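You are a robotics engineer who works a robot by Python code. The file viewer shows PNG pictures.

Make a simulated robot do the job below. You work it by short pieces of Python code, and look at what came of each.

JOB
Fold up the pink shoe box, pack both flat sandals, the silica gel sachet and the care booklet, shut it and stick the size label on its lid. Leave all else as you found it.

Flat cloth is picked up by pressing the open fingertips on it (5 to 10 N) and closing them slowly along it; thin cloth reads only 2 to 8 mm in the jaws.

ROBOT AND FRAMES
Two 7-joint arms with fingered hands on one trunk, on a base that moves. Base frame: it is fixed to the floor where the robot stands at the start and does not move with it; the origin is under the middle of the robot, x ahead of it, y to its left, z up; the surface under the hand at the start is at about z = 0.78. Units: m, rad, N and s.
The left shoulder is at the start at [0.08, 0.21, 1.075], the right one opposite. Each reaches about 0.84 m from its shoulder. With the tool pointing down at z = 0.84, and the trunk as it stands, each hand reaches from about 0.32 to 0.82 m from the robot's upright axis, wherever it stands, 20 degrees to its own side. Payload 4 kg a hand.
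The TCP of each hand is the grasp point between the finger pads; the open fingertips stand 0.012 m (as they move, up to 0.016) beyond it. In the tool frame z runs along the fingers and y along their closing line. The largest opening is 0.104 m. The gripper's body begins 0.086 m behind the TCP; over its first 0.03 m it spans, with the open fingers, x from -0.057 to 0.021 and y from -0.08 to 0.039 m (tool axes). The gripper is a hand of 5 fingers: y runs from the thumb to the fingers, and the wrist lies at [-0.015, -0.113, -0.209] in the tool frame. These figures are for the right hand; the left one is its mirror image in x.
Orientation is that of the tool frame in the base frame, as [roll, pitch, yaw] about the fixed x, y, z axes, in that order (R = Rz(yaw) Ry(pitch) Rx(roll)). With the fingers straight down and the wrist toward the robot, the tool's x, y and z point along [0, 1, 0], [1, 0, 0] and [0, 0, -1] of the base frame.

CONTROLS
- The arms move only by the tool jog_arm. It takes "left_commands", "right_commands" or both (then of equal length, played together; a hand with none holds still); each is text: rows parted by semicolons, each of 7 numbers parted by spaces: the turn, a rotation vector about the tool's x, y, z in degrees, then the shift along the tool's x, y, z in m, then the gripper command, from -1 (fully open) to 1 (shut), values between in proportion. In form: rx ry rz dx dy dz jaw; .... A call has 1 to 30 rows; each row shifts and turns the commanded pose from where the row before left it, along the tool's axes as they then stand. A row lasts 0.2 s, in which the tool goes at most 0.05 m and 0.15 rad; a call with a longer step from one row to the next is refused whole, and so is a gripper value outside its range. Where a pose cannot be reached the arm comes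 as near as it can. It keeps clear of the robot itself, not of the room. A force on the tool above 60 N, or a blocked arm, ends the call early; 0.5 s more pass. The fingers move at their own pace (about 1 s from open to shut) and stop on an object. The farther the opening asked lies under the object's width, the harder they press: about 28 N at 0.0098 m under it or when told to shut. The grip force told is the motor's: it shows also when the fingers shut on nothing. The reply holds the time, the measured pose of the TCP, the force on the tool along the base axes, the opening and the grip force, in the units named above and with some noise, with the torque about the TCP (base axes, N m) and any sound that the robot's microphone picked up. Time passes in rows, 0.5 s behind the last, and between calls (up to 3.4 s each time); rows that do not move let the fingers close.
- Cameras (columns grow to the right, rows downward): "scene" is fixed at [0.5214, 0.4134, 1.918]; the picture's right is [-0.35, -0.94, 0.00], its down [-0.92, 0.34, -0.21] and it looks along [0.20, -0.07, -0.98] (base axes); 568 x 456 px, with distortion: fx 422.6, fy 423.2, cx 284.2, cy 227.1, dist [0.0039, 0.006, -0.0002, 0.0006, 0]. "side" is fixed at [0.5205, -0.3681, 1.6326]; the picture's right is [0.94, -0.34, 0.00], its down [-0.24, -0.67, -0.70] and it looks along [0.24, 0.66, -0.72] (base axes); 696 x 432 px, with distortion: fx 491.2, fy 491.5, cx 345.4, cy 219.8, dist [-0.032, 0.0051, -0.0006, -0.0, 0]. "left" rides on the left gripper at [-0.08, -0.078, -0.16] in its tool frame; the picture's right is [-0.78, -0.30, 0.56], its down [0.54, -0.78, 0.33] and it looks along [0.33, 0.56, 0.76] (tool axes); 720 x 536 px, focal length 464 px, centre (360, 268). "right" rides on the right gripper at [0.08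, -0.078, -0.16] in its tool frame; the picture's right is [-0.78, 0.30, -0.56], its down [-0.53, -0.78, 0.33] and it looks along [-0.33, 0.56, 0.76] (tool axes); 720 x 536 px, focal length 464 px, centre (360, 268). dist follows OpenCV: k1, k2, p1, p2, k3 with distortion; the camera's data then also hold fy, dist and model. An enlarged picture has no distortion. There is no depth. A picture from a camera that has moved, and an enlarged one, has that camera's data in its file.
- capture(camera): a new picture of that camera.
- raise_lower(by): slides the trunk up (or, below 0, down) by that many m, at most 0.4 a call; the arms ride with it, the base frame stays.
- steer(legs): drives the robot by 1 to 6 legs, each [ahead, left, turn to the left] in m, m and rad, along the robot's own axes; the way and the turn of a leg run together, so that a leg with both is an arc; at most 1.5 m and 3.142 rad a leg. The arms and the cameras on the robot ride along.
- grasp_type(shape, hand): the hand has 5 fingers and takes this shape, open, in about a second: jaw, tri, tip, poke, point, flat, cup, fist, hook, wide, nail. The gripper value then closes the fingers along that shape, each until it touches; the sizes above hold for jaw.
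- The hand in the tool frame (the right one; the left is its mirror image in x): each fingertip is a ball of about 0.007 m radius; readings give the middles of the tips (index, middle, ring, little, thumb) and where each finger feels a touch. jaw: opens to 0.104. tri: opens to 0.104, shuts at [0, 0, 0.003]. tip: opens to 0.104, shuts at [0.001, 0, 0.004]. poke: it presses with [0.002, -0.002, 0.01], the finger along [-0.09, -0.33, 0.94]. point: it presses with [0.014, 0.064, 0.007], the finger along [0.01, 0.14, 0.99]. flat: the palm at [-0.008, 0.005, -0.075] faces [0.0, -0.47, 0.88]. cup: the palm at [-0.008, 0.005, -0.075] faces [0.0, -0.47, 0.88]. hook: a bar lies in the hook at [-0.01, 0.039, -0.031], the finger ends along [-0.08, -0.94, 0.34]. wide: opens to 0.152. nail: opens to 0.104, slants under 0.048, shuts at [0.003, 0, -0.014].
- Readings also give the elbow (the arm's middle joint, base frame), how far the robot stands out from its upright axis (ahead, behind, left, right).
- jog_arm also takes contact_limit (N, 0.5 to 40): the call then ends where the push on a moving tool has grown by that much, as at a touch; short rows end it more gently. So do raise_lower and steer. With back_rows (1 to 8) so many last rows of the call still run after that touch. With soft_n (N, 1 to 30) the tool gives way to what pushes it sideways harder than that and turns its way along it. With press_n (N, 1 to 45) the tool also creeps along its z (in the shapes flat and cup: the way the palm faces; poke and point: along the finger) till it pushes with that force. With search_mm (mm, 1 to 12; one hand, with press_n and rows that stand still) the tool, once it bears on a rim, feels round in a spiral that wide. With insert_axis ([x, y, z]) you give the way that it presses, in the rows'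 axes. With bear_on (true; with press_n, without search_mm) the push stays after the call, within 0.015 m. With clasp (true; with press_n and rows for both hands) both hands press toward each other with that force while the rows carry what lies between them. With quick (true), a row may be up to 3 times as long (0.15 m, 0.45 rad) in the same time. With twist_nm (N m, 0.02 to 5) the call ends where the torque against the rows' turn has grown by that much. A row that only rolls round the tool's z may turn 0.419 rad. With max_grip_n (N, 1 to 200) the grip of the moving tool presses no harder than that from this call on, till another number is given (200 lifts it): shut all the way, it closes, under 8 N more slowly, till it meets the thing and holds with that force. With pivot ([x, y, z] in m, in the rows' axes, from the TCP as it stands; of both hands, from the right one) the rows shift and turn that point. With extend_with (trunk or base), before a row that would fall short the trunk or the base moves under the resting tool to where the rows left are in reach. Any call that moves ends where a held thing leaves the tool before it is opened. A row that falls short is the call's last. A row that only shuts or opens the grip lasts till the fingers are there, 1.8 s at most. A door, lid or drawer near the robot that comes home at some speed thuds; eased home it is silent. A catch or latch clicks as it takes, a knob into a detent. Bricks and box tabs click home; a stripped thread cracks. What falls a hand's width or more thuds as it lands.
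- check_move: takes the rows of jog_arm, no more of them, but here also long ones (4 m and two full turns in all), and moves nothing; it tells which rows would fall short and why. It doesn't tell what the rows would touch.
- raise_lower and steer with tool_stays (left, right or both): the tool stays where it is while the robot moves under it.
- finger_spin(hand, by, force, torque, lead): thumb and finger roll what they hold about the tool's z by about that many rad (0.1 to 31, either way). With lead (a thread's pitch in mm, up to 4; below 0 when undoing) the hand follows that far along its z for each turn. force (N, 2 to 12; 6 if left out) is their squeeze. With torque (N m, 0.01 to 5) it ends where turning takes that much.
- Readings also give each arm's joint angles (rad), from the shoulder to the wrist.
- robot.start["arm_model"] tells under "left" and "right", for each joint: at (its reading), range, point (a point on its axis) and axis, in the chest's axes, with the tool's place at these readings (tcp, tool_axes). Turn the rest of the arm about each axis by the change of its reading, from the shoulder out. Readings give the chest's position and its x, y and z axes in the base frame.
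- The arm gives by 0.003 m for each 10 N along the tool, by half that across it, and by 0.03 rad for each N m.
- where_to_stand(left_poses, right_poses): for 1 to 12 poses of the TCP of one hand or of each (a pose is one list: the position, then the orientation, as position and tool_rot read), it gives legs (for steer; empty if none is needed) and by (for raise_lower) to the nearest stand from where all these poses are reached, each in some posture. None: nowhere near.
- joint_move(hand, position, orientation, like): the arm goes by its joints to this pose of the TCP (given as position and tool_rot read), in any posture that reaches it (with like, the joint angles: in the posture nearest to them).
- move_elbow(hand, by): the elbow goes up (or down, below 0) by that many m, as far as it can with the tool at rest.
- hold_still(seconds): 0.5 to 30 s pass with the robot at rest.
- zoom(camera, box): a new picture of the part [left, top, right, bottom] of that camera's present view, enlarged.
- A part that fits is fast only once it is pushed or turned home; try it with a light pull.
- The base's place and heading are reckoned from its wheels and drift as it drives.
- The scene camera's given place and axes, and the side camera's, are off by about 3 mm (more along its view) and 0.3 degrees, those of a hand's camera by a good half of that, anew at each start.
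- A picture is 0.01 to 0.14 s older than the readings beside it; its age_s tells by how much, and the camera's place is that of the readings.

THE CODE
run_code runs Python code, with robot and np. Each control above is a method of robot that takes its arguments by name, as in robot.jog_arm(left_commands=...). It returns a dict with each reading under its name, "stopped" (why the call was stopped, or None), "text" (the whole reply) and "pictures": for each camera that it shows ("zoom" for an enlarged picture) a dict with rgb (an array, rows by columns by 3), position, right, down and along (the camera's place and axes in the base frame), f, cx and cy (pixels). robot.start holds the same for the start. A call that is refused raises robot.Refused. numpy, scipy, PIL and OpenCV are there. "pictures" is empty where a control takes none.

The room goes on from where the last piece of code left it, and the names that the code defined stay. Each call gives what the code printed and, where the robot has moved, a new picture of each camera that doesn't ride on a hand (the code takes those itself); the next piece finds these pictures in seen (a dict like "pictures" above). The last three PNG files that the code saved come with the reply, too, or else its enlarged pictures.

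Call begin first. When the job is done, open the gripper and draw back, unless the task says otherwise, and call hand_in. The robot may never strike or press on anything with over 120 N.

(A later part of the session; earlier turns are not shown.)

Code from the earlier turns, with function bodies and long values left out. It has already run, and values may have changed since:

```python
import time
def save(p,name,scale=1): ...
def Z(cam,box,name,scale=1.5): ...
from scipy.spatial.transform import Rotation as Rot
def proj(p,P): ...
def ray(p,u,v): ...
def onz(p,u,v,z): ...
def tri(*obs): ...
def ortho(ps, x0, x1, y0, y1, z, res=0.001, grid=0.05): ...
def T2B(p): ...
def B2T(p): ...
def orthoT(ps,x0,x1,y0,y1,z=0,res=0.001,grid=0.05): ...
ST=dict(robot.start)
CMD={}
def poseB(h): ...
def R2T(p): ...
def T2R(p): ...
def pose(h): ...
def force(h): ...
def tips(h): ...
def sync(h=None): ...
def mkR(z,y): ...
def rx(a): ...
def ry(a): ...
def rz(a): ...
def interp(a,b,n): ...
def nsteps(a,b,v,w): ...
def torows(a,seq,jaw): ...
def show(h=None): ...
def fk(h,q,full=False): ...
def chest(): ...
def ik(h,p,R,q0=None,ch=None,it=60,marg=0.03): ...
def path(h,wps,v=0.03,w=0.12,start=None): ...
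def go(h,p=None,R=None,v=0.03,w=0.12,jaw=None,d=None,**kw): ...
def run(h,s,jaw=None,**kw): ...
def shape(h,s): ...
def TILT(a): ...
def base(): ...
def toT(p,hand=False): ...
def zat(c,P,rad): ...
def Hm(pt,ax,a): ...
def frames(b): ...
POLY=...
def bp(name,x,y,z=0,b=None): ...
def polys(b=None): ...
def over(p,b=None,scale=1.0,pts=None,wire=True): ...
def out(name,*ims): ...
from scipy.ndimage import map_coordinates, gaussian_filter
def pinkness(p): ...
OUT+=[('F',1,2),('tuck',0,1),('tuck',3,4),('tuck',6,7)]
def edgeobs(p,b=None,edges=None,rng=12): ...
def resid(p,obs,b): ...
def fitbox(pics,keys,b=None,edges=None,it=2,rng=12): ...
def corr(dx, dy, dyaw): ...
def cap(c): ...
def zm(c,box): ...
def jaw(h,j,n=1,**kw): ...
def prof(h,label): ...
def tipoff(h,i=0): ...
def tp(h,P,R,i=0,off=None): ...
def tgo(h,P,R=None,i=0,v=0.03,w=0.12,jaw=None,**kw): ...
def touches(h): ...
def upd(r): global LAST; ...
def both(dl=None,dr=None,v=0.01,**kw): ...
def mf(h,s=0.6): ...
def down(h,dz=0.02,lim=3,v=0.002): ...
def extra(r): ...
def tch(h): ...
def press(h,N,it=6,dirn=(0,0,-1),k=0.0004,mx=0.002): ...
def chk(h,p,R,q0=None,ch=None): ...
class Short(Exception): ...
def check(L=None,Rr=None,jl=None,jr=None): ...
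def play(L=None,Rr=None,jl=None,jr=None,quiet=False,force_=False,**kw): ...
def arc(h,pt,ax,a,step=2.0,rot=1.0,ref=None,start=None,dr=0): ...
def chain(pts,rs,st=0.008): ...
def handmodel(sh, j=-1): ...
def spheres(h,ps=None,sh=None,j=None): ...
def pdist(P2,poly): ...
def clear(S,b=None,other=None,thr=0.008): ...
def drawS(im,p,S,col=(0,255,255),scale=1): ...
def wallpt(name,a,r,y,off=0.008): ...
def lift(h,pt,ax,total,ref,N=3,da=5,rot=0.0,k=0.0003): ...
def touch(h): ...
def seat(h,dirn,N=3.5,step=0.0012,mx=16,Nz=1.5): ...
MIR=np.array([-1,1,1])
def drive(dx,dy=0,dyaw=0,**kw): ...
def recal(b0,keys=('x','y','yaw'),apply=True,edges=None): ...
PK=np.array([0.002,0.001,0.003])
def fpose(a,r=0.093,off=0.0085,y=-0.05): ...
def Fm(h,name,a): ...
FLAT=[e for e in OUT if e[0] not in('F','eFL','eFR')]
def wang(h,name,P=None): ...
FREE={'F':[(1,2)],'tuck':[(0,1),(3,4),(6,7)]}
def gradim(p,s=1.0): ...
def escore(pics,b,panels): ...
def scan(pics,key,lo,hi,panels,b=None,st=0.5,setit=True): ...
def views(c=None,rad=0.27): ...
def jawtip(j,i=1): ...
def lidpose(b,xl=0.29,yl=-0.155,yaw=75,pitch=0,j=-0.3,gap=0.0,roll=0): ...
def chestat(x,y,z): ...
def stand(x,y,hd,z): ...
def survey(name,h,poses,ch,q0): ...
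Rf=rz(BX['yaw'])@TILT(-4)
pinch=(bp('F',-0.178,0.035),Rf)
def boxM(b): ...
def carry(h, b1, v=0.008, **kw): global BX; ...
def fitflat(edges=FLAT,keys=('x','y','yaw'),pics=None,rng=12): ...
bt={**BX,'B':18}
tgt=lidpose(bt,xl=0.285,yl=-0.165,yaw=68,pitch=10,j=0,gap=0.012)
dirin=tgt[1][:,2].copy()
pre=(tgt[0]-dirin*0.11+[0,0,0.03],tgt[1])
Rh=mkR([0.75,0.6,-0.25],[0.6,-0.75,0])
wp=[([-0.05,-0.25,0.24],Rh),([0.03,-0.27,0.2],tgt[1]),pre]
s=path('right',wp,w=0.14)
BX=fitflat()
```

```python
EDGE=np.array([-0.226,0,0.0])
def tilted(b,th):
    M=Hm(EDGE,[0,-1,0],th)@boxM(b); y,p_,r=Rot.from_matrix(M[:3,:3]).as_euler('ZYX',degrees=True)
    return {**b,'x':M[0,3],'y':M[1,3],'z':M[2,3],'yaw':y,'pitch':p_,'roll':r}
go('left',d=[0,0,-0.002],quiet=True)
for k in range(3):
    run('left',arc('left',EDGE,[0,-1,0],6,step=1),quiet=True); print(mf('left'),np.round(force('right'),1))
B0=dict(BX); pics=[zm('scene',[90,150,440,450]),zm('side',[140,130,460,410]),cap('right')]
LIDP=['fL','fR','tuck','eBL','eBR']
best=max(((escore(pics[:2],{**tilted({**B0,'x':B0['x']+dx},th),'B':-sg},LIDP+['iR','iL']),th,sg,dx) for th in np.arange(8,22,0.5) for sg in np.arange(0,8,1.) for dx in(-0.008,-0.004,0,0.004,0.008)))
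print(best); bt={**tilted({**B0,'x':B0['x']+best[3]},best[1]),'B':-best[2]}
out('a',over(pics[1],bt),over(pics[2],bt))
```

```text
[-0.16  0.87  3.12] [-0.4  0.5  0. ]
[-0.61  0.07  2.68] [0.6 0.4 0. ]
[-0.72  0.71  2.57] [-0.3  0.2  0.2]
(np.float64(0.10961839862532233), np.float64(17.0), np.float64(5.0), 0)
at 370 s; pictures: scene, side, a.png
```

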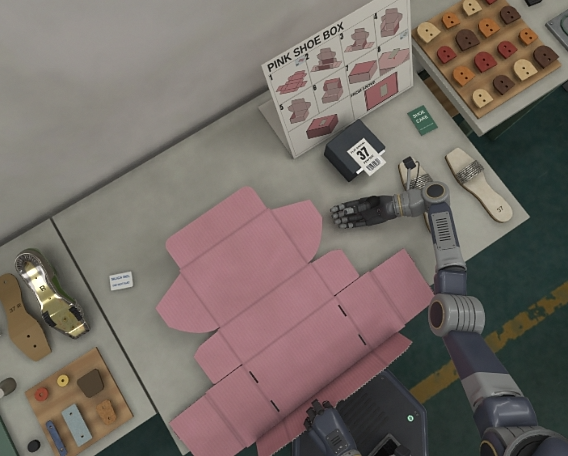

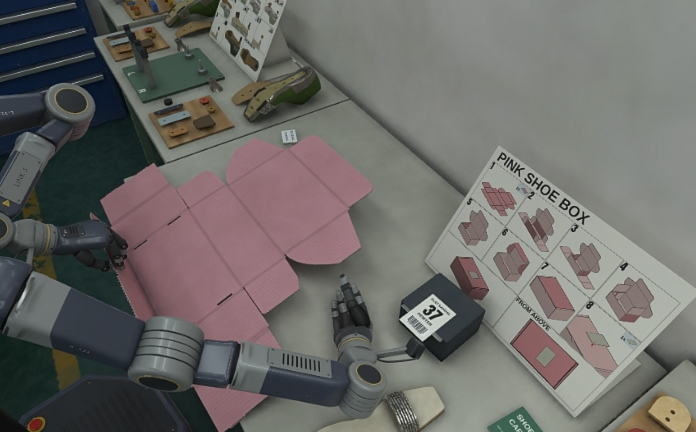

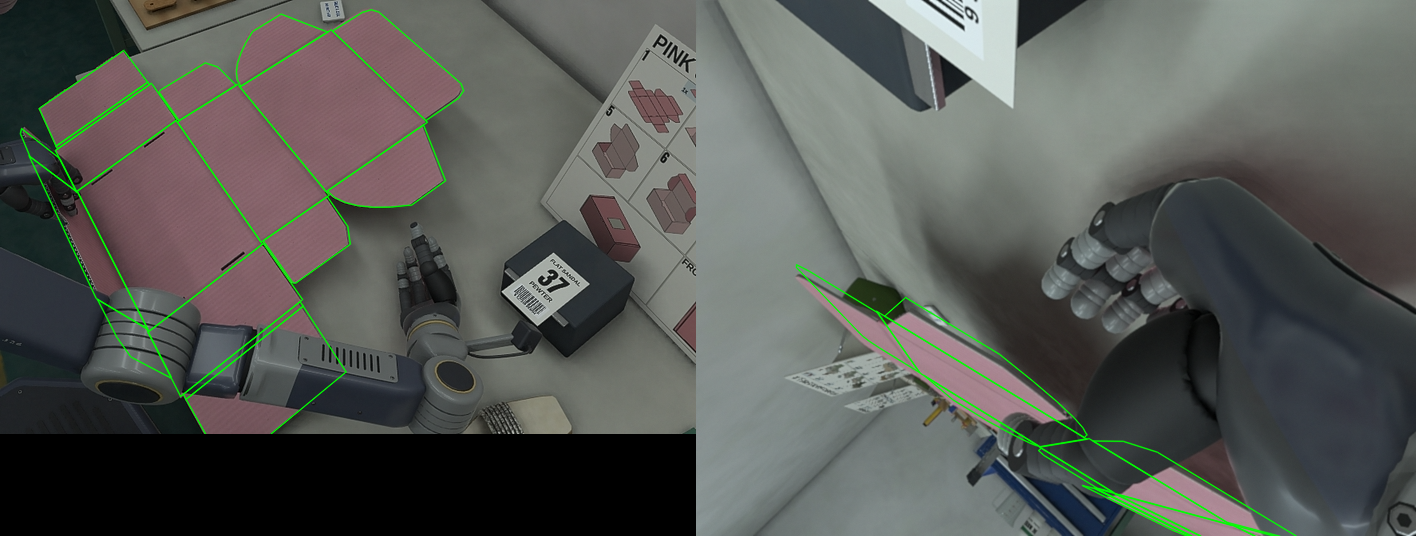

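```python
bt['z']+=0.003
tgt=lidpose(bt,xl=0.288,yl=-0.160,yaw=70,pitch=10,j=0,gap=0.012); print(tgt[0])
d=frames(bt)['lid'][:3,:3]@rz(70)@np.array([1,0,0]); pre=(tgt[0]-d*0.095,tgt[1])
s=path('right',[pre,tgt],v=0.008)
for p in s[::2]+[s[-1]]: print(clear(spheres('right',p,'jaw',0),bt,thr=0.007))
run('right',s); print(mf(None),tch('right'))
out('a',over(zm('side',[140,130,460,410]),bt),over(cap('right'),bt))
```

```text
[ 0.0926 -0.1527  0.0949]
{}
{}
{}
{}
{}
{}
{}
{}
{}
right p [ 0.0909 -0.1521  0.0947] err [-1.7  0.5 -0.2] 0.3deg F [0.3 0.7 0. ] gap 0.052 gf 0.0 q [ 0.5   0.83  0.1   0.59  1.1  -1.49  1.22]
{'left': array([-0.46,  0.09,  2.35]), 'right': array([ 0.02, -0.25,  0.11])} None
at 375 s; pictures: scene, side, a.png
```

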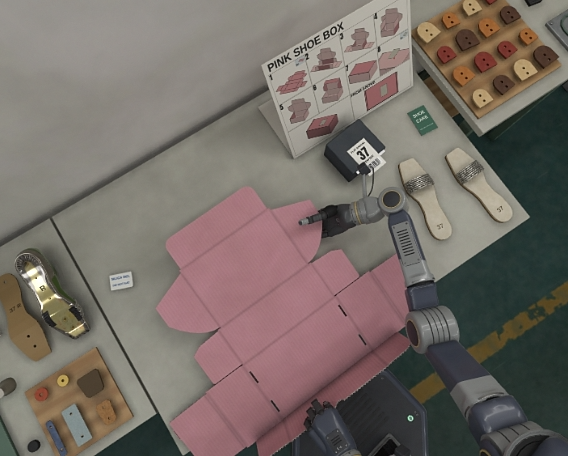

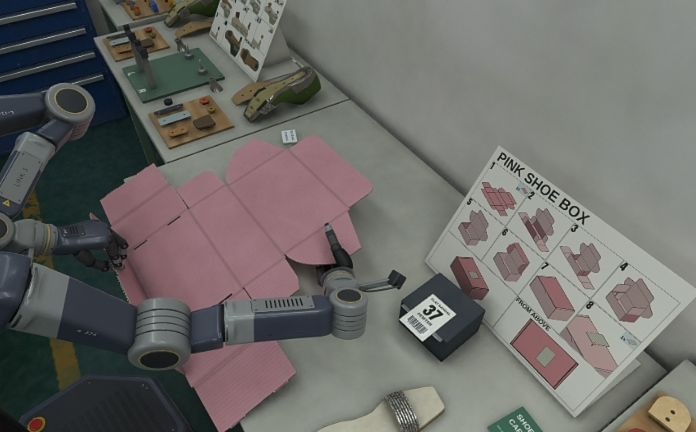

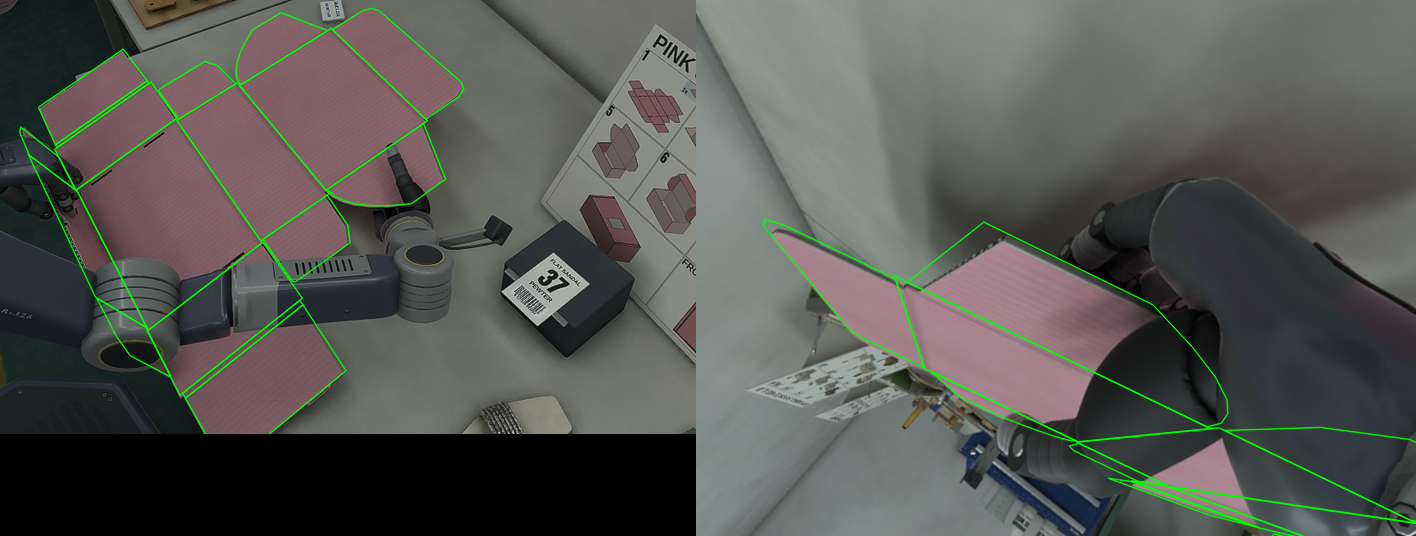

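```python
go('right',d=[0,0,0.006],quiet=True)
run('left',arc('left',EDGE,[0,-1,0],-5,step=1),quiet=True); print(mf(None),tch('right'))
jaw('left',0.2); print(mf(None),tch('right'))
go('left',d=[0.01,0,0.09],v=0.015,quiet=True); go('left',[-0.2,0.05,0.2],rz(-30)@TILT(5),quiet=True); shape('left','poke')
pics=[zm('scene',[90,150,440,450]),zm('side',[140,130,460,410])]
best=max(((escore(pics,{**tilted({**B0,'x':B0['x']+dx},th),'B':sg},LIDP+['iR','iL']),th,sg,dx) for th in np.arange(6,16,0.5) for sg in np.arange(-4,5,1.) for dx in(-0.008,-0.004,0,0.004,0.008)))
print(best); bt={**tilted({**B0,'x':B0['x']+best[3]},best[1]),'B':best[2]}; scan(pics,'F',75,110,['F','eFL','eFR'],b=bt)
out('a',*[over(p,bt) for p in pics])
```

```text
{'left': array([ 0.46, -0.54, -0.28]), 'right': array([-0.06,  0.55, -0.55])} right_touch: [-, [-0.0103, 0.0265, 0.005], -, -, -]
{'left': array([ 0.  , -0.22, -0.54]), 'right': array([ 0.24, -0.15, -0.1 ])} right_touch: [-, [-0.0108, 0.0262, 0.0049], -, -, -]
(np.float64(0.09844472356026845), np.float64(15.5), np.float64(-4.0), -0.008)
F [(93.0, 0.09), (110.0, 0.067), (105.0, 0.066)]
at 385 s; pictures: scene, side, a.png
```

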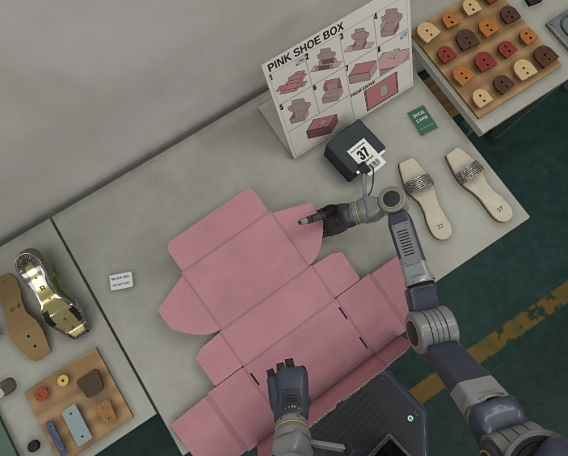

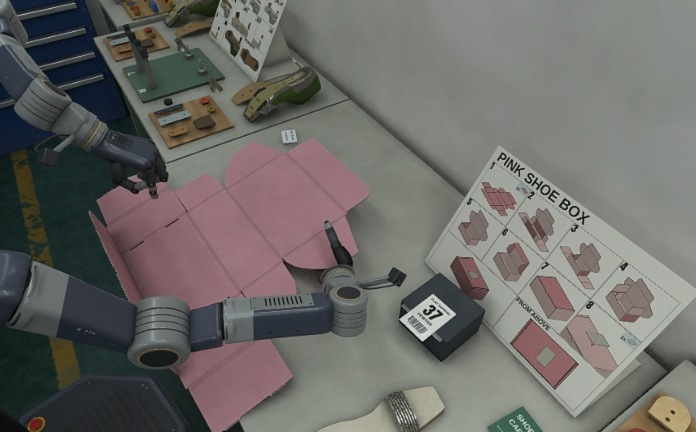

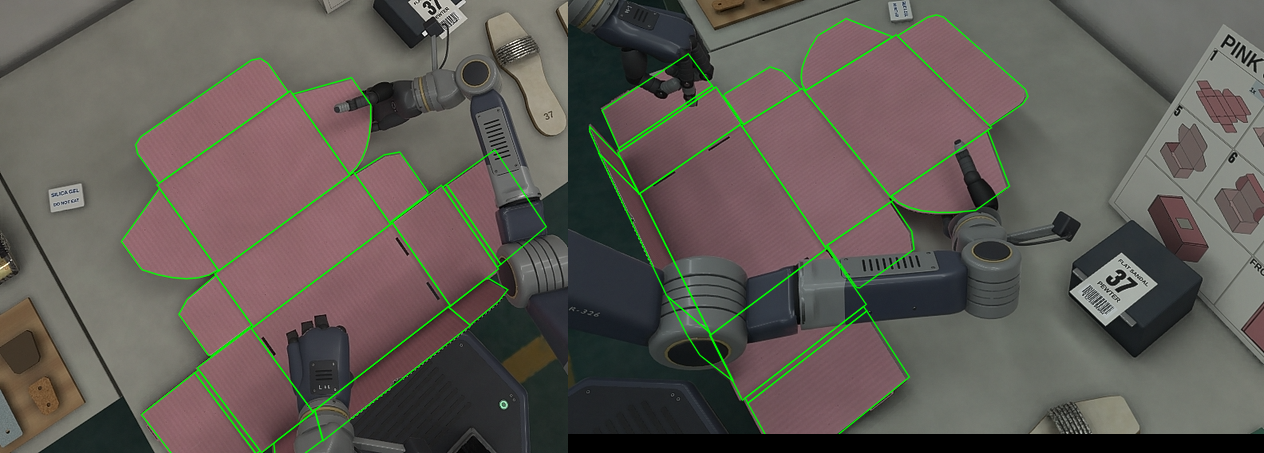

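```python
BX={**B0,'x':B0['x']-0.005,'F':93}
RL=rz(-15)@TILT(10); HP=(0.045,-0.04)
hold=tp('left',bp('floor',*HP,0.011),RL,off=PK*MIR)
for a in(20,60,80,90):
    b={**BX,'B':a}; print(a,clear(spheres('left',hold),b,spheres('right',lidpose(b,xl=0.288,yl=-0.160,yaw=70,pitch=10,j=0),'jaw',0)))
top=tp('left',bp('floor',*HP,0.016,bt),RL,off=PK*MIR)
run('left',path('left',[(top[0]+[0,0,0.08],RL),top],v=0.015),quiet=True)
s=path('left',[(hold[0]+[0,0,0.002],RL)],v=0.002)
run('left',s[:len(s)//2],quiet=True); print(mf(None),tch('right'))
run('left',s[len(s)//2:],quiet=True); print(mf(None),tch('right'))
press('left',18,it=10,k=0.0003); print(mf(None),tch('right'))
SIDES=[e for e in OUT if e[0] in('iL','iR')]
BX['B']=19; BX=fitflat(edges=SIDES)
```

```text
20 {'index/floor': 3, 'index/table': 5}
60 {'index/floor': 3, 'index/table': 5}
80 {'index/floor': 3, 'index/table': 5}
90 {'index/floor': 3, 'index/table': 5, 'middle/B': 6, 'ring/B': 5, 'little/B': 4}
{'left': array([-0.62, -0.44,  1.54]), 'right': array([-0.17,  0.1 , -0.82])} right_touch: [-, [-0.0112, 0.0272, 0.0055], -, -, -]
{'left': array([-1.42,  0.39,  4.98]), 'right': array([ 0.03, -0.19, -1.61])} right_touch: [-, [-0.0116, 0.0267, 0.0057], [-0.0281, 0.0278, 0.0031], -, -]
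left press 15.7 [-0.1565 -0.0315  0.0111] left_touch: [[-0.0051, 0.003, 0.0115], -, -, -, -]
{'left': array([-2.25,  2.98, 15.53]), 'right': array([ 0.58, -0.76, -2.04])} right_touch: [-, -, [-0.0284, 0.0285, 0.0018], -, -]
fit {'x': -0.2121, 'y': 0.0055, 'yaw': 2.7817} n 71 mad 0.42
at 402 s; pictures: scene, side, a.png
```

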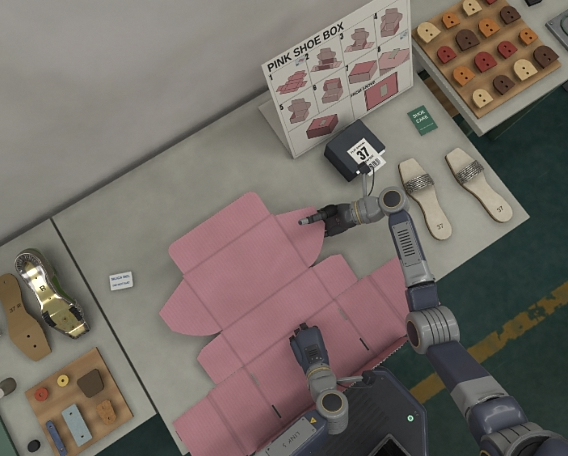

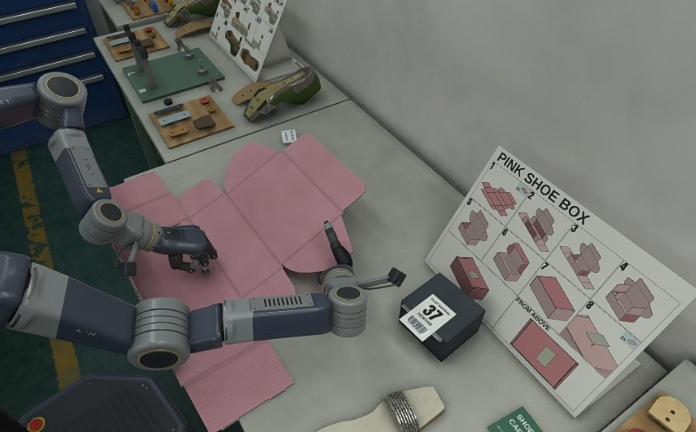

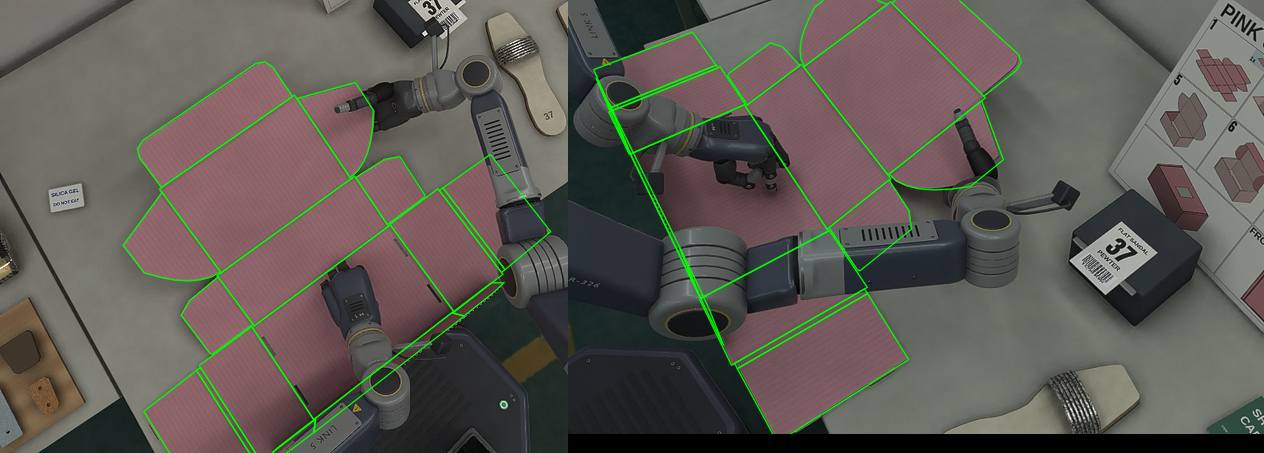

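```python
def LP(a,**k): return lidpose({**BX,'B':a},**{**dict(xl=0.292,yl=-0.158,yaw=70,pitch=10,j=0),**k})
L=np.linalg.inv(frames(BX)['lid'])@np.r_[tips('right')[1],1]; print(L)
run('right',path('right',[LP(22)],v=0.004,w=0.03),quiet=True); prev=22
for a in (35,50,62,75):
    run('right',[LP(x) for x in np.linspace(prev,a,int((a-prev)/1.5)+1)[1:]],quiet=True); prev=a
    F=mf(None); print(a,F,tch('right'),R2T(ST['right_elbow']))
    if np.linalg.norm(F['right'])>7: break
BX['B']=a-2; BX['lid']=3; BX=fitflat(edges=SIDES)
```

```text
[ 0.3045 -0.158  -0.003   1.    ]
35 {'left': array([-2.64,  3.07, 16.14]), 'right': array([ 1.86, -0.49, -1.42])} right_touch: [-, [-0.0119, 0.0271, 0.006], [-0.0279, 0.0265, 0.0007], -, -] [-0.3381 -0.2317  0.136 ]
50 {'left': array([ 2.08, -0.28, 14.11]), 'right': array([ 1.17, -0.64, -1.32])} right_touch: [-, [-0.0114, 0.0271, 0.0048], [-0.0279, 0.0283, 0.0019], -, -] [-0.3701 -0.2168  0.1216]
62 {'left': array([-0.25,  0.2 , 11.82]), 'right': array([ 1.49,  0.46, -0.7 ])} right_touch: [-, [-0.0114, 0.0271, 0.0051], -, -, -] [-0.3944 -0.2127  0.1097]
75 {'left': array([-0.26,  0.69, 11.81]), 'right': array([1.1 , 0.02, 0.25])} right_touch: [-, [-0.0115, 0.0273, 0.0058], -, -, -] [-0.4171 -0.2022  0.1035]
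fit {'x': -0.2161, 'y': 0.0075, 'yaw': 2.1073} n 43 mad 0.49
at 414 s; pictures: scene, side, a.png
```

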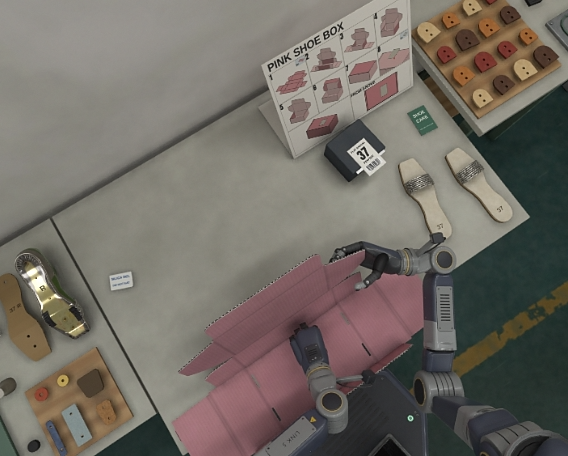

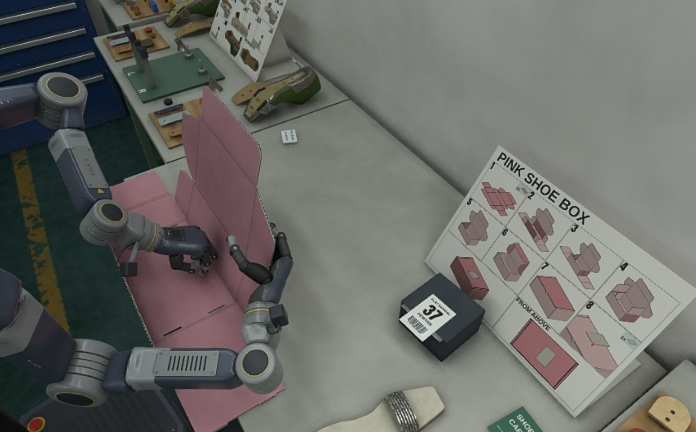

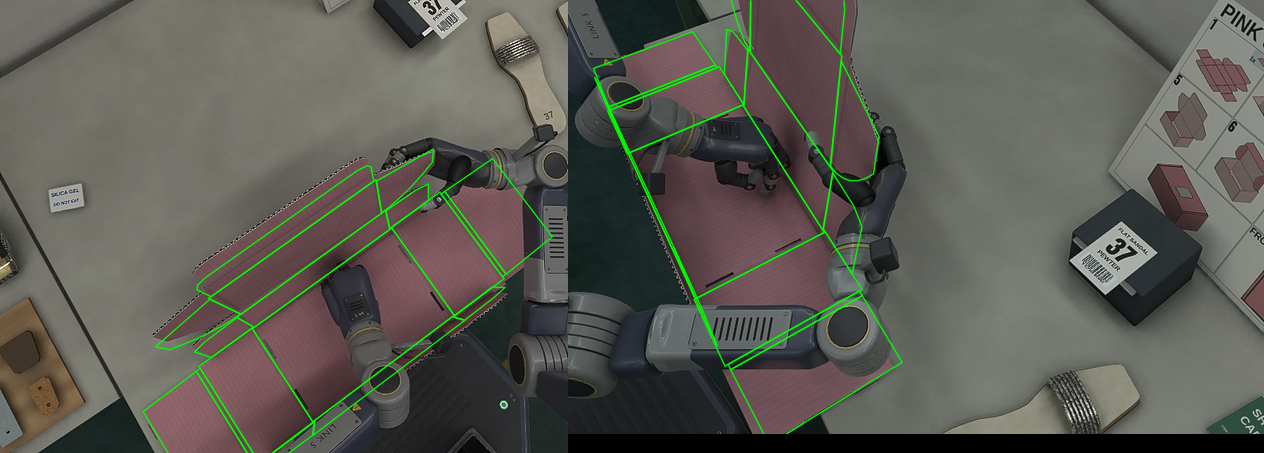

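```python
prev=75; BX['lid']=0
for a in (62,55,50,46):
    run('right',[LP(x) for x in np.linspace(prev,a,int(abs(a-prev)/1.5)+1)[1:]],quiet=True); prev=a
    print(a,mf('right'),tch('right'))
BX['B']=47
go('left',d=[0,0,0.0055],v=0.002,quiet=True); print(mf(None),tips('left')[0])
tgo('left',bp('floor',0.07,0.015,0.0135),v=0.008,quiet=True); print(mf(None),tips('left')[0])
both([0.012,0,0],None,v=0.003,quiet=True); print(mf(None),tch('left'))
both([0.048,0,0],[0.048,0,0],v=0.003,quiet=True); print(mf(None),tch('left'),tch('right'))
BX['x']+=0.047; BX=fitflat(edges=SIDES)
```

```text
62 [ 0.71  0.36 -1.09] right_touch: [-, [-0.0109, 0.0271, 0.0047], -, -, -]
55 [ 0.56 -0.08 -0.7 ] right_touch: [-, [-0.011, 0.0266, 0.0055], -, -, -]
50 [ 0.23  0.19 -0.43] right_touch: [[0.0062, 0.027, 0.005], [-0.0108, 0.0268, 0.0052], -, -, -]
46 [-0.03  0.3  -0.65] None
{'left': array([-1.98,  0.45,  4.09]), 'right': array([-0.01, -0.07, -0.96])} [-0.1666 -0.0335  0.0106]
{'left': array([-0.03,  0.33, -0.37]), 'right': array([ 0.46, -0.07, -0.14])} [-0.1406  0.0272  0.0111]
{'left': array([-1.67, -0.05,  1.93]), 'right': array([ 0.57,  0.01, -0.41])} left_touch: [[-0.003, 0.0022, 0.0104], -, -, -, -]
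{'left': array([-1.56,  0.17,  1.51]), 'right': array([ 0.48,  0.05, -0.51])} left_touch: [[-0.0056, 0.0022, 0.0098], -, -, -, -] right_touch: [-, [-0.0117, 0.0268, 0.0062], -, -, -]
fit {'x': -0.1675, 'y': 0.0137, 'yaw': -2.067} n 76 mad 0.43
at 433 s; pictures: scene, side, a.png
```

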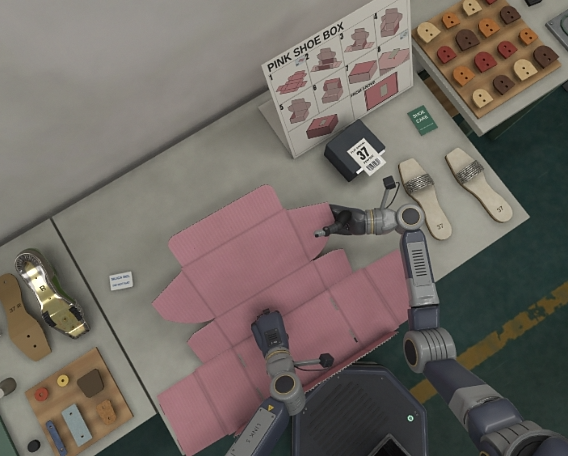

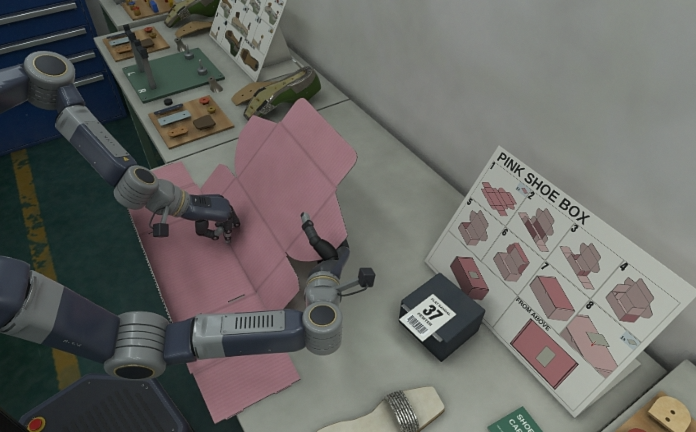

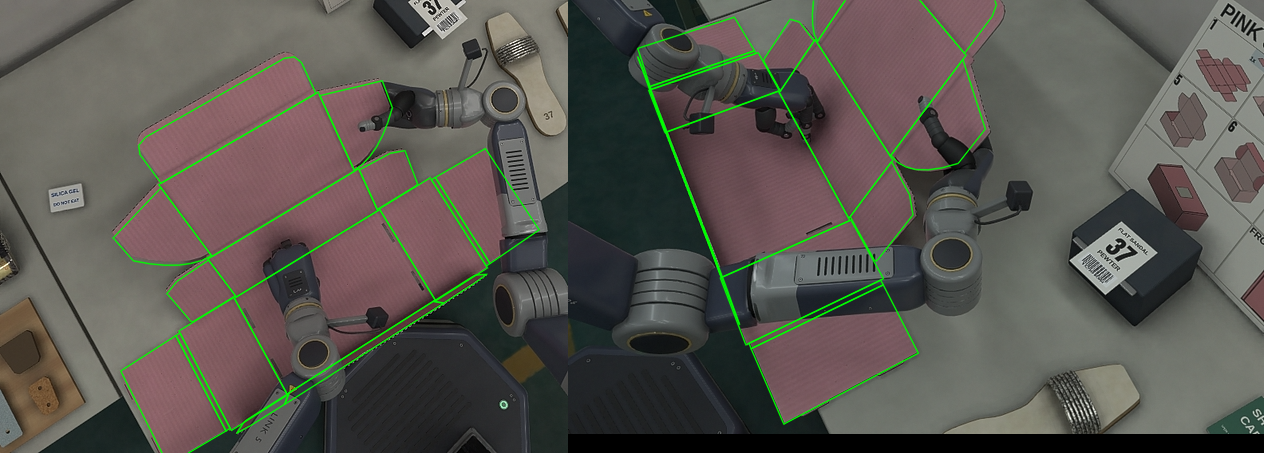

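```python
BX['B']=45
RL=rz(-55)@TILT(5); hold=tp('left',bp('floor',0.04,0.30,0.011),RL,off=PK*MIR)
for a in(90,110,122): print(a,clear(spheres('left',hold),{**BX,'B':a}))
chk('left',*hold)
def TP(a,yaw,pit,yl=-0.07,xl=0.425,gap=0): return lidpose({**BX,'B':a},xl=xl,yl=yl,yaw=yaw,pitch=pit,j=0,gap=gap)
for yaw,pit in((95,10),(85,10),(110,10),(130,10)):
    ps=[TP(a,yaw,pit) for a in(43,60,80,100,118)]
    print(yaw,pit,clear(spheres('right',ps[0],'jaw',0),{**BX,'B':43})); survey('t','right',ps,chest(),ST['right_joint angles'])
def top(a,t,yaw=25,yl=-0.03,r=0.345,j=-0.6):
    R=rz(yaw)@TILT(t); return (bp('lid',0.0895+r,yl,-0.0082,{**BX,'B':a})-R@jawtip(j),R)
for yaw in (0,25):
    ps=[top(a,t,yaw) for a,t in((43,-15),(60,0),(80,15),(100,30),(118,35))]
    print([clear(spheres('right',p,'jaw',-0.6),{**BX,'B':a}) for p,a in zip(ps,(43,60,80,100,118))]); survey('top','right',ps,chest(),[0.2,0.44,-0.84,1.63,-0.29,-1.16,0.74])
```

```text
90 {'index/iL': 3, 'index/table': 5}
110 {'index/iL': 3, 'index/table': 5}
122 {'index/iL': 3, 'index/table': 5}
left ik [ 0.92  1.36 -1.99  1.2  -0.81  0.73  1.81] err 0.000 0.0
95 10 {'index/tuck': 0, 'middle/tuck': 0, 'ring/tuck': 1, 'little/tuck': 3}
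  t ['ok j4:0.05', 'ok j6:0.58', 'ok j6:0.68', 'ok j4:0.45', 'ok j4:0.28']
85 10 {'index/tuck': 0, 'middle/tuck': 0, 'ring/tuck': 1, 'little/lid': 8, 'little/tuck': 3}
  t ['ok j4:0.45', 'ok j6:0.67', 'ok j6:0.72', 'ok j4:0.52', 'ok j4:0.41']
110 10 {'index/tuck': 0, 'middle/tuck': 0, 'ring/tuck': 1, 'little/tuck': 3}
  t ['NO j4:0.03', 'ok j6:0.48', 'ok j6:0.66', 'ok j4:0.37', 'ok j4:0.09']
130 10 {'index/tuck': 0, 'middle/tuck': 0, 'ring/tuck': 1, 'little/tuck': 3}
  t ['NO j4:0.03', 'ok j6:0.34', 'ok j6:0.61', 'ok j4:0.33', 'NO j4:0.03']
[{'index/tuck': -9, 'middle/tuck': -3, 'ring/tuck': -7, 'little/tuck': -5}, {'index/tuck': -9, 'middle/tuck': -3, 'ring/tuck': -6, 'little/tuck': -5}, {'index/tuck': -8, 'middle/tuck': -1, 'ring/tuck': -4, 'little/tuck': -7}, {'index/tuck': -7, 'middle/tuck': 0, 'ring/tuck': -3, 'little/tuck': -7}, {'index/tuck': -4, 'middle/tuck': 0, 'ring/tuck': 0, 'little/tuck': -3}]
  top ['ok j4:0.26', 'ok j6:0.31', 'ok j6:0.34', 'ok j6:0.06', 'NO j2:0.03']
[{'index/tuck': -6, 'middle/tuck': -5, 'ring/tuck': -2, 'little/tuck': 2}, {'index/tuck': -7, 'middle/tuck': -4, 'ring/tuck': 0, 'little/tuck': 3}, {'index/tuck': -8, 'middle/tuck': -2, 'ring/tuck': 2, 'little/tuck': 5}, {'index/tuck': -8, 'middle/tuck': 0, 'ring/tuck': 3, 'little/tuck': 4}, {'index/tuck': -9, 'middle/tuck': 0, 'ring/tuck': 7, 'little/tuck': 8}]
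  top ['ok j4:0.26', 'ok j6:0.49', 'ok j6:0.62', 'ok j4:0.07', 'NO j4:0.03']
at 433 s; pictures: none, as the robot has not moved
```

```python
go('left',d=[-0.02,0,0.01],v=0.005,quiet=True)
s=path('left',[(CMD['left'][0]+[0.015,0.02,0.06],None),(hold[0]+[0,0,0.07],RL),(hold[0]+[0,0,0.004],RL)],v=0.02)
print([clear(spheres('left',p),BX,thr=0.004) for p in s[::3]])
run('left',s); press('left',18,it=10,k=0.0003)
a0=39; p1=LP(a0+1); d=-frames({**BX,'B':a0})['lid'][:3,1]
t1=TP(a0,85,10)
s=path('right',[p1,(p1[0]+d*0.11,p1[1]),(t1[0]+d*0.17,t1[1]),t1],v=0.012)
print([clear(spheres('right',p),{**BX,'B':43},thr=0.003) for p in s[::4]])
run('right',s[:12]); V=views(bp('lid',0.25,0),0.28); scan(V,'B',30,55,['fL','fR','tuck','eBL','eBR']); out('a',*[over(p) for p in V]); REST=s[12:]
```

```text
[{}, {}, {}, {}, {}, {}, {}, {}]
left p [-0.1159  0.3154  0.0193] err [-0.2  1.1  0.4] 0.3deg F [ 0.7 -1.1  0.3] gap 0.0001 gf 0.1 q [ 0.74  0.67 -0.72  1.22  1.1  -1.46 -1.18]
left press 16.4 [-0.1176  0.3125  0.0098] left_touch: [[-0.0051, 0.004, 0.0108], -, -, -, -]
[{'palm/fR': 2}, {}, {}, {}, {}, {}, {}, {}, {}, {}]
right p [ 0.057  -0.2758  0.1546] err [-0.1 -0.4  0.8] 0.2deg F [ 0.8  0.6 -1. ] gap 0.0522 gf 0.1 q [ 0.7   0.81  0.25  0.65  1.23 -1.62  0.78]
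B [(30.0, 0.1), (55.0, 0.028)]
at 456 s; pictures: scene, side, a.png
```

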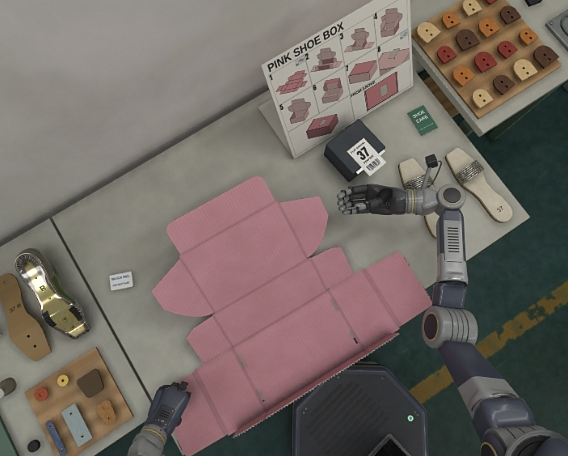

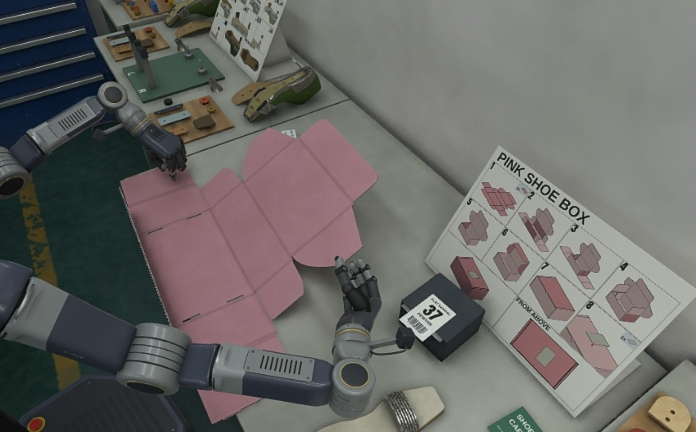

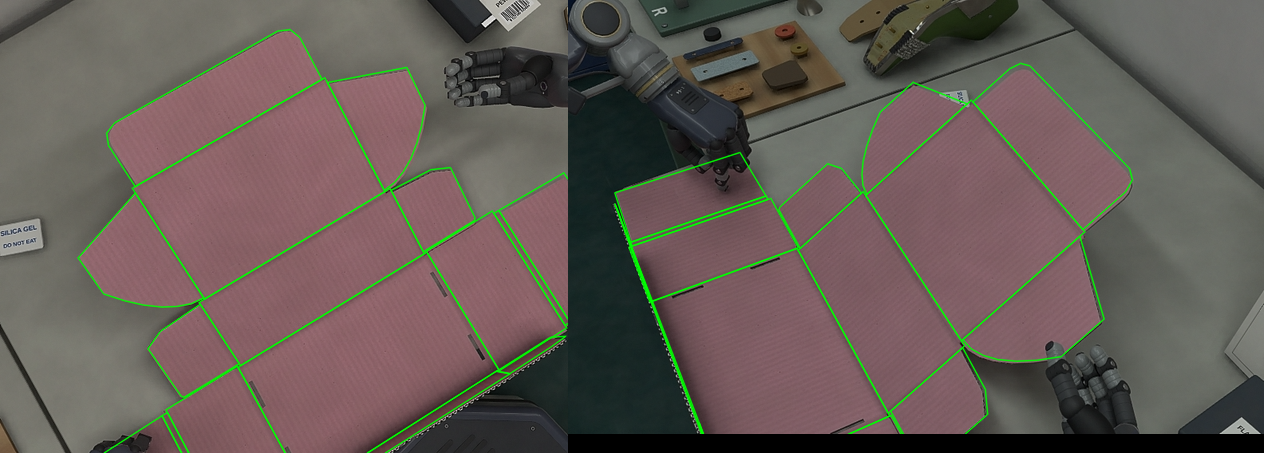

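```python
BX['B']=30
p1=LP(30,gap=0.010); d=-frames(BX)['lid'][:3,1]
s=path('right',[(p1[0]+d*0.11,p1[1]),p1],v=0.012); print([clear(spheres('right',p),BX,thr=0.003) for p in s[::3]])
sl=[(0.292,-0.158,70),(0.33,-0.15,85),(0.36,-0.138,100),(0.385,-0.118,108),(0.41,-0.098,100),(0.425,-0.07,85)]
b62={**BX,'B':62}; SL=[lidpose(b62,xl=a,yl=b,yaw=c,pitch=10,j=0) for a,b,c in sl]
for p in SL: print(clear(spheres('right',p),b62,thr=0.005))
survey('sl','right',SL,chest(),ST['right_joint angles'])
run('right',s,quiet=True)
run('right',[LP(x) for x in np.arange(29,62.1,1.5)],quiet=True); print(mf(None),tch('right'))
BX['B']=62; BX=fitflat(edges=SIDES)
```

```text
[{}, {}, {}, {}, {}]
{'palm/fR': 3, 'index/fR': 0, 'middle/fR': 0, 'ring/fR': 1, 'little/fR': 3}
{'palm/fR': -6, 'index/fR': 0, 'middle/fR': 0, 'ring/fR': 1, 'little/fR': 2}
{'palm/fR': 0, 'index/lid': 1, 'index/tuck': 1, 'index/fR': 5, 'middle/lid': 1, 'middle/fR': 0, 'ring/fR': 1, 'little/fR': 3}
{'index/tuck': 0, 'middle/tuck': 0, 'ring/lid': 1, 'ring/tuck': 2, 'ring/fR': 5, 'little/fR': 3}
{'index/tuck': 0, 'middle/tuck': 0, 'ring/tuck': 1, 'little/tuck': 3}
{'index/tuck': 0, 'middle/tuck': 0, 'ring/tuck': 1, 'little/tuck': 3}
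  sl ['ok j6:0.57', 'ok j6:0.55', 'ok j6:0.56', 'ok j6:0.59', 'ok j6:0.68', 'ok j6:0.85']
{'left': array([-4.86,  2.73, 16.59]), 'right': array([ 0.78, -0.47, -0.6 ])} right_touch: [[0.0059, 0.0267, 0.0059], -, -, -, -]
fit {'x': -0.1626, 'y': 0.018, 'yaw': -0.3864} n 48 mad 1.76
at 465 s; pictures: scene, side, a.png
```

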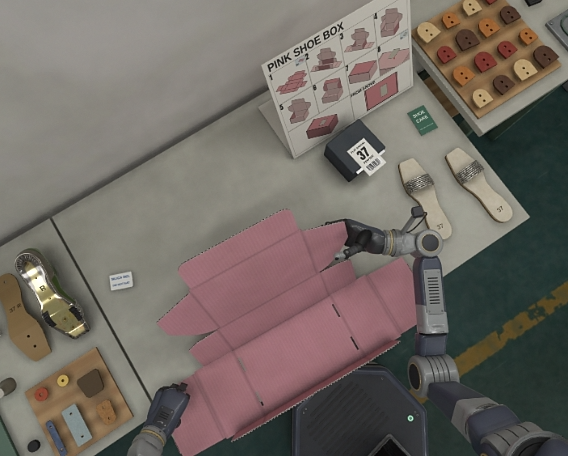

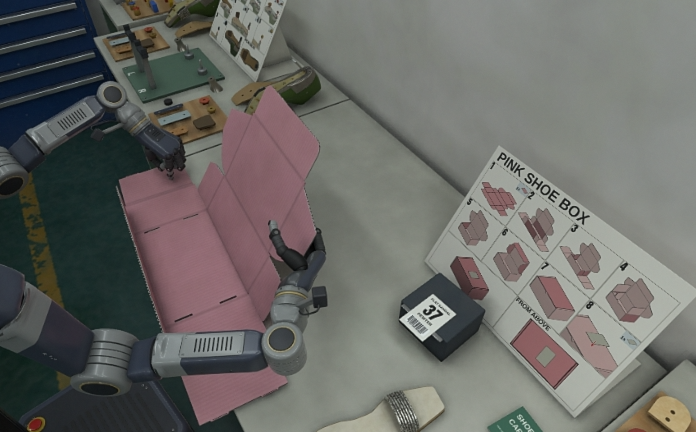

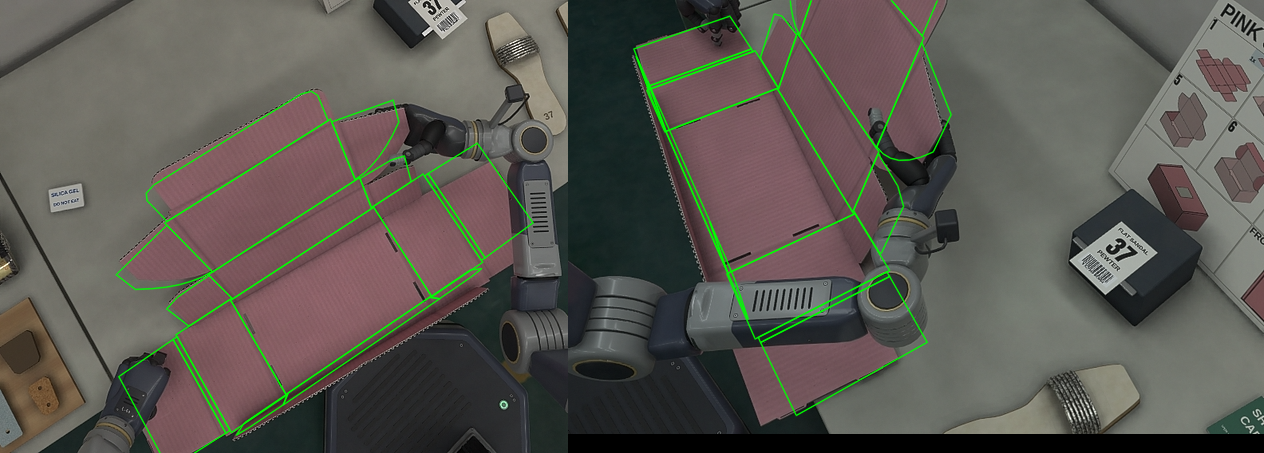

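```python
from scipy.optimize import minimize
def gradim(p,s=1.0):
    key='g%.1f'%s
    if key not in p:
        im=np.log(p['rgb'].astype(np.float32)+15); im=np.dstack([im[...,0],2*(im[...,0]-im[...,1])])
        gx=gaussian_filter(im,(0.8,0.8,0),order=(0,1,0)); gy=gaussian_filter(im,(0.8,0.8,0),order=(1,0,0))
        J=[gaussian_filter((a*b).sum(-1),0.8) for a,b in((gx,gx),(gx,gy),(gy,gy))]; t=np.sqrt(J[0]+J[2])+1e-6; k=np.minimum(t,0.05)/t**2
        p[key]=[gaussian_filter(j*k,s) for j in J]
    return p[key]
SEG={k:[(POLY[k][i],POLY[k][j]) for i,j in v] for k,v in FREE.items()}
SEG['floor']=[((sx*0.029,sy*0.1395),(sx*0.066,sy*0.1395)) for sx in(1,-1) for sy in(1,-1)]*3
SAMP={}
for k,v in SEG.items():
    A=[];D=[]
    for a,b in v:
        a=np.array(a);b=np.array(b); n=max(2,int(np.linalg.norm(a-b)/0.004)); A.append(a+(b-a)*np.linspace(0.05,0.95,n)[:,None]); D.append(np.tile((b-a)/np.linalg.norm(b-a),(n,1)))
    SAMP[k]=(np.vstack(A),np.vstack(D))
def escore(pics,b,panels,s=0.6):
    F=frames(b); X=np.vstack([SAMP[k][0]@F[k][:3,:2].T+F[k][:3,3] for k in panels]); D=np.vstack([SAMP[k][1]@F[k][:3,:2].T for k in panels]); tot=0
    for p in pics:
        J=gradim(p,s); ok=(X-p['position'])@p['along']>0.03; U=proj(p,X); d=proj(p,X+D*0.001)-U; d/=np.linalg.norm(d,axis=1)[:,None]+1e-9
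        v=[map_coordinates(j,[U[:,1],U[:,0]],order=1,cval=0) for j in J]
        e=v[0]*d[:,1]**2-2*v[1]*d[:,0]*d[:,1]+v[2]*d[:,0]**2; t=v[0]+v[2]-e
        tot+=((e-0.7*t)*ok).mean()
    return tot*100
UNIT=lambda k: 0.002 if k in('x','y','z') else (0.5 if k in('yaw','pitch','roll') else 1.0)
def opt(pics,keys,panels,b=None,scales=(5,2.5,1),tries=1,spread=4,seed=0):
    b=dict(b or BX); u=np.array([UNIT(k) for k in keys]); x0=np.array([b[k] for k in keys])/u; rs=np.random.RandomState(seed); res=[]
    for t in range(tries):
        x=x0+(rs.randn(len(keys))*spread if t else 0)
        for s in scales:
            f=lambda x:-escore(pics,{**b,**dict(zip(keys,x*u))},panels,s)
            r=minimize(f,x,method='Nelder-Mead',options=dict(initial_simplex=np.vstack([x,x+np.eye(len(keys))*s*0.8]),xatol=0.05,fatol=1e-4,maxfev=120*len(keys))); x=r.x
        res.append((r.fun,x))
    res.sort(key=lambda r:r[0]); b.update({k:float(v) for k,v in zip(keys,res[0][1]*u)})
    print('opt',{k:round(b[k],4 if k in 'xyz' else 1) for k in keys},[round(-r[0],2) for r in res[:4]]); return b
def wide(): return [zm('scene',[110,150,460,456]),zm('side',[90,60,480,430])]
ALL=list(SAMP)
t0=time.time(); V=wide()
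bb=opt(V,['x','y','yaw','B','F','roll','pitch'],ALL,b={**BX,'x':-0.18,'y':0.01,'yaw':-5,'B':58},tries=4); print(time.time()-t0)
out('a',*[over(p,bb,1.3) for p in V])
```

```text
opt {'x': -0.18, 'y': 0.022, 'yaw': -4.0, 'B': 59.2, 'F': 93.0, 'roll': -0.5, 'pitch': 1.7} [np.float64(7.43), np.float64(7.43), np.float64(7.43), np.float64(7.43)]
19.171603441238403
at 465 s; pictures: a.png
```

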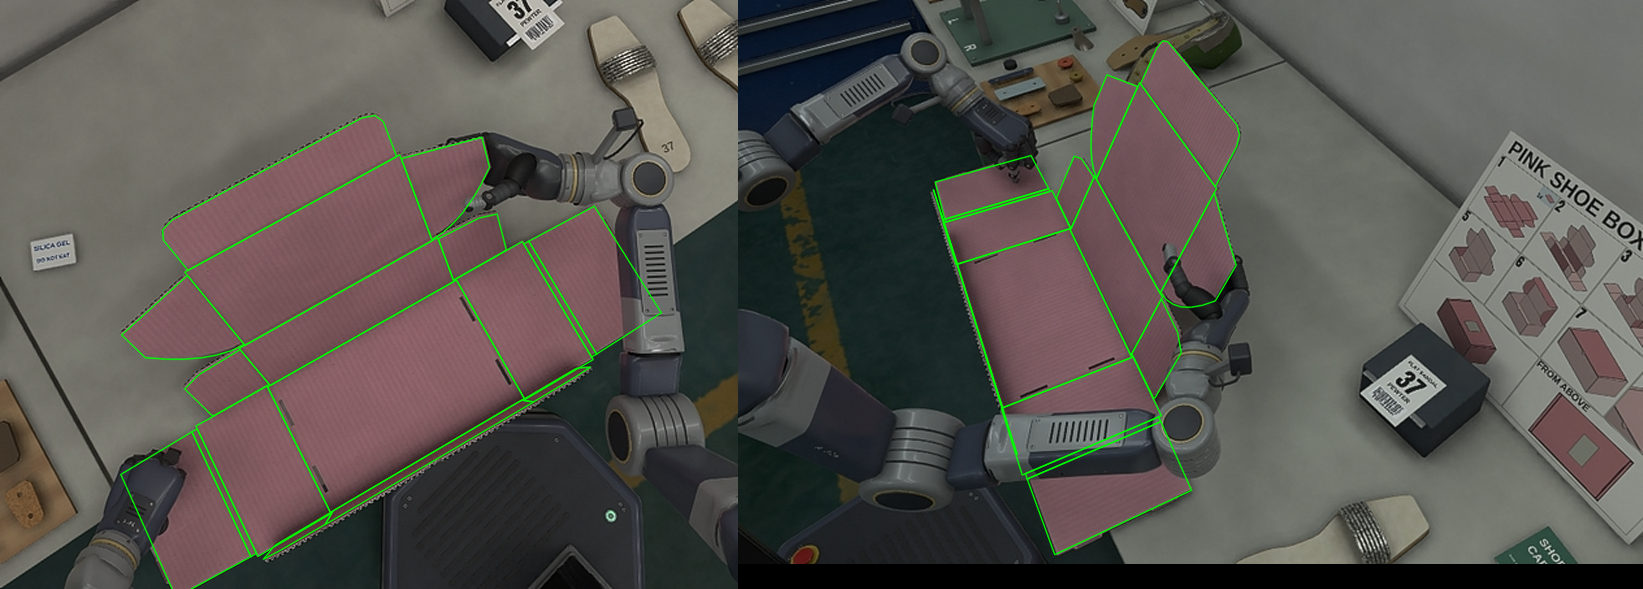

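```python
BX={**bb,'roll':0,'pitch':0,'y':0.018,'B':60}
sl=[(0.296,-0.166,70),(0.33,-0.160,88),(0.36,-0.142,100),(0.385,-0.12,108),(0.41,-0.098,100),(0.425,-0.065,85)]
SL=[lidpose(BX,xl=a,yl=b,yaw=c,pitch=10,j=0) for a,b,c in sl]
run('right',path('right',SL,v=0.006,w=0.06),quiet=True); print(mf(None),tch('right'))
run('right',[TP(a,85,10,yl=-0.065) for a in np.arange(59,47.9,-1)],quiet=True); print(mf(None),tch('right'))
go('left',d=[0,0,0.05],v=0.01,quiet=True); shape('left','jaw')
V=wide(); BX=opt(V,['x','y','yaw','B','z'],ALL,b={**BX,'B':48}); print(tips('left'))
out('a',*[over(p) for p in V])
```

```text
{'left': array([ 1.  , -0.96, 11.12]), 'right': array([ 0.4 , -0.01,  0.18])} right_touch: [[0.0029, 0.0277, 0.0058], -, -, -, -]
{'left': array([-1.26,  0.21, 12.02]), 'right': array([0.26, 0.32, 0.21])} right_touch: [-, [-0.0108, 0.0271, 0.0054], -, -, -]
opt {'x': -0.1956, 'y': 0.0269, 'yaw': -6.1, 'B': 46.0, 'z': -0.0017} [np.float64(7.28)]
[[-0.0904  0.2685  0.0544]
 [-0.0764  0.2745  0.0553]
 [-0.0655  0.2877  0.0583]
 [-0.0544  0.3009  0.0738]
 [-0.1498  0.3596  0.0483]]
at 480 s; pictures: scene, side, a.png
```

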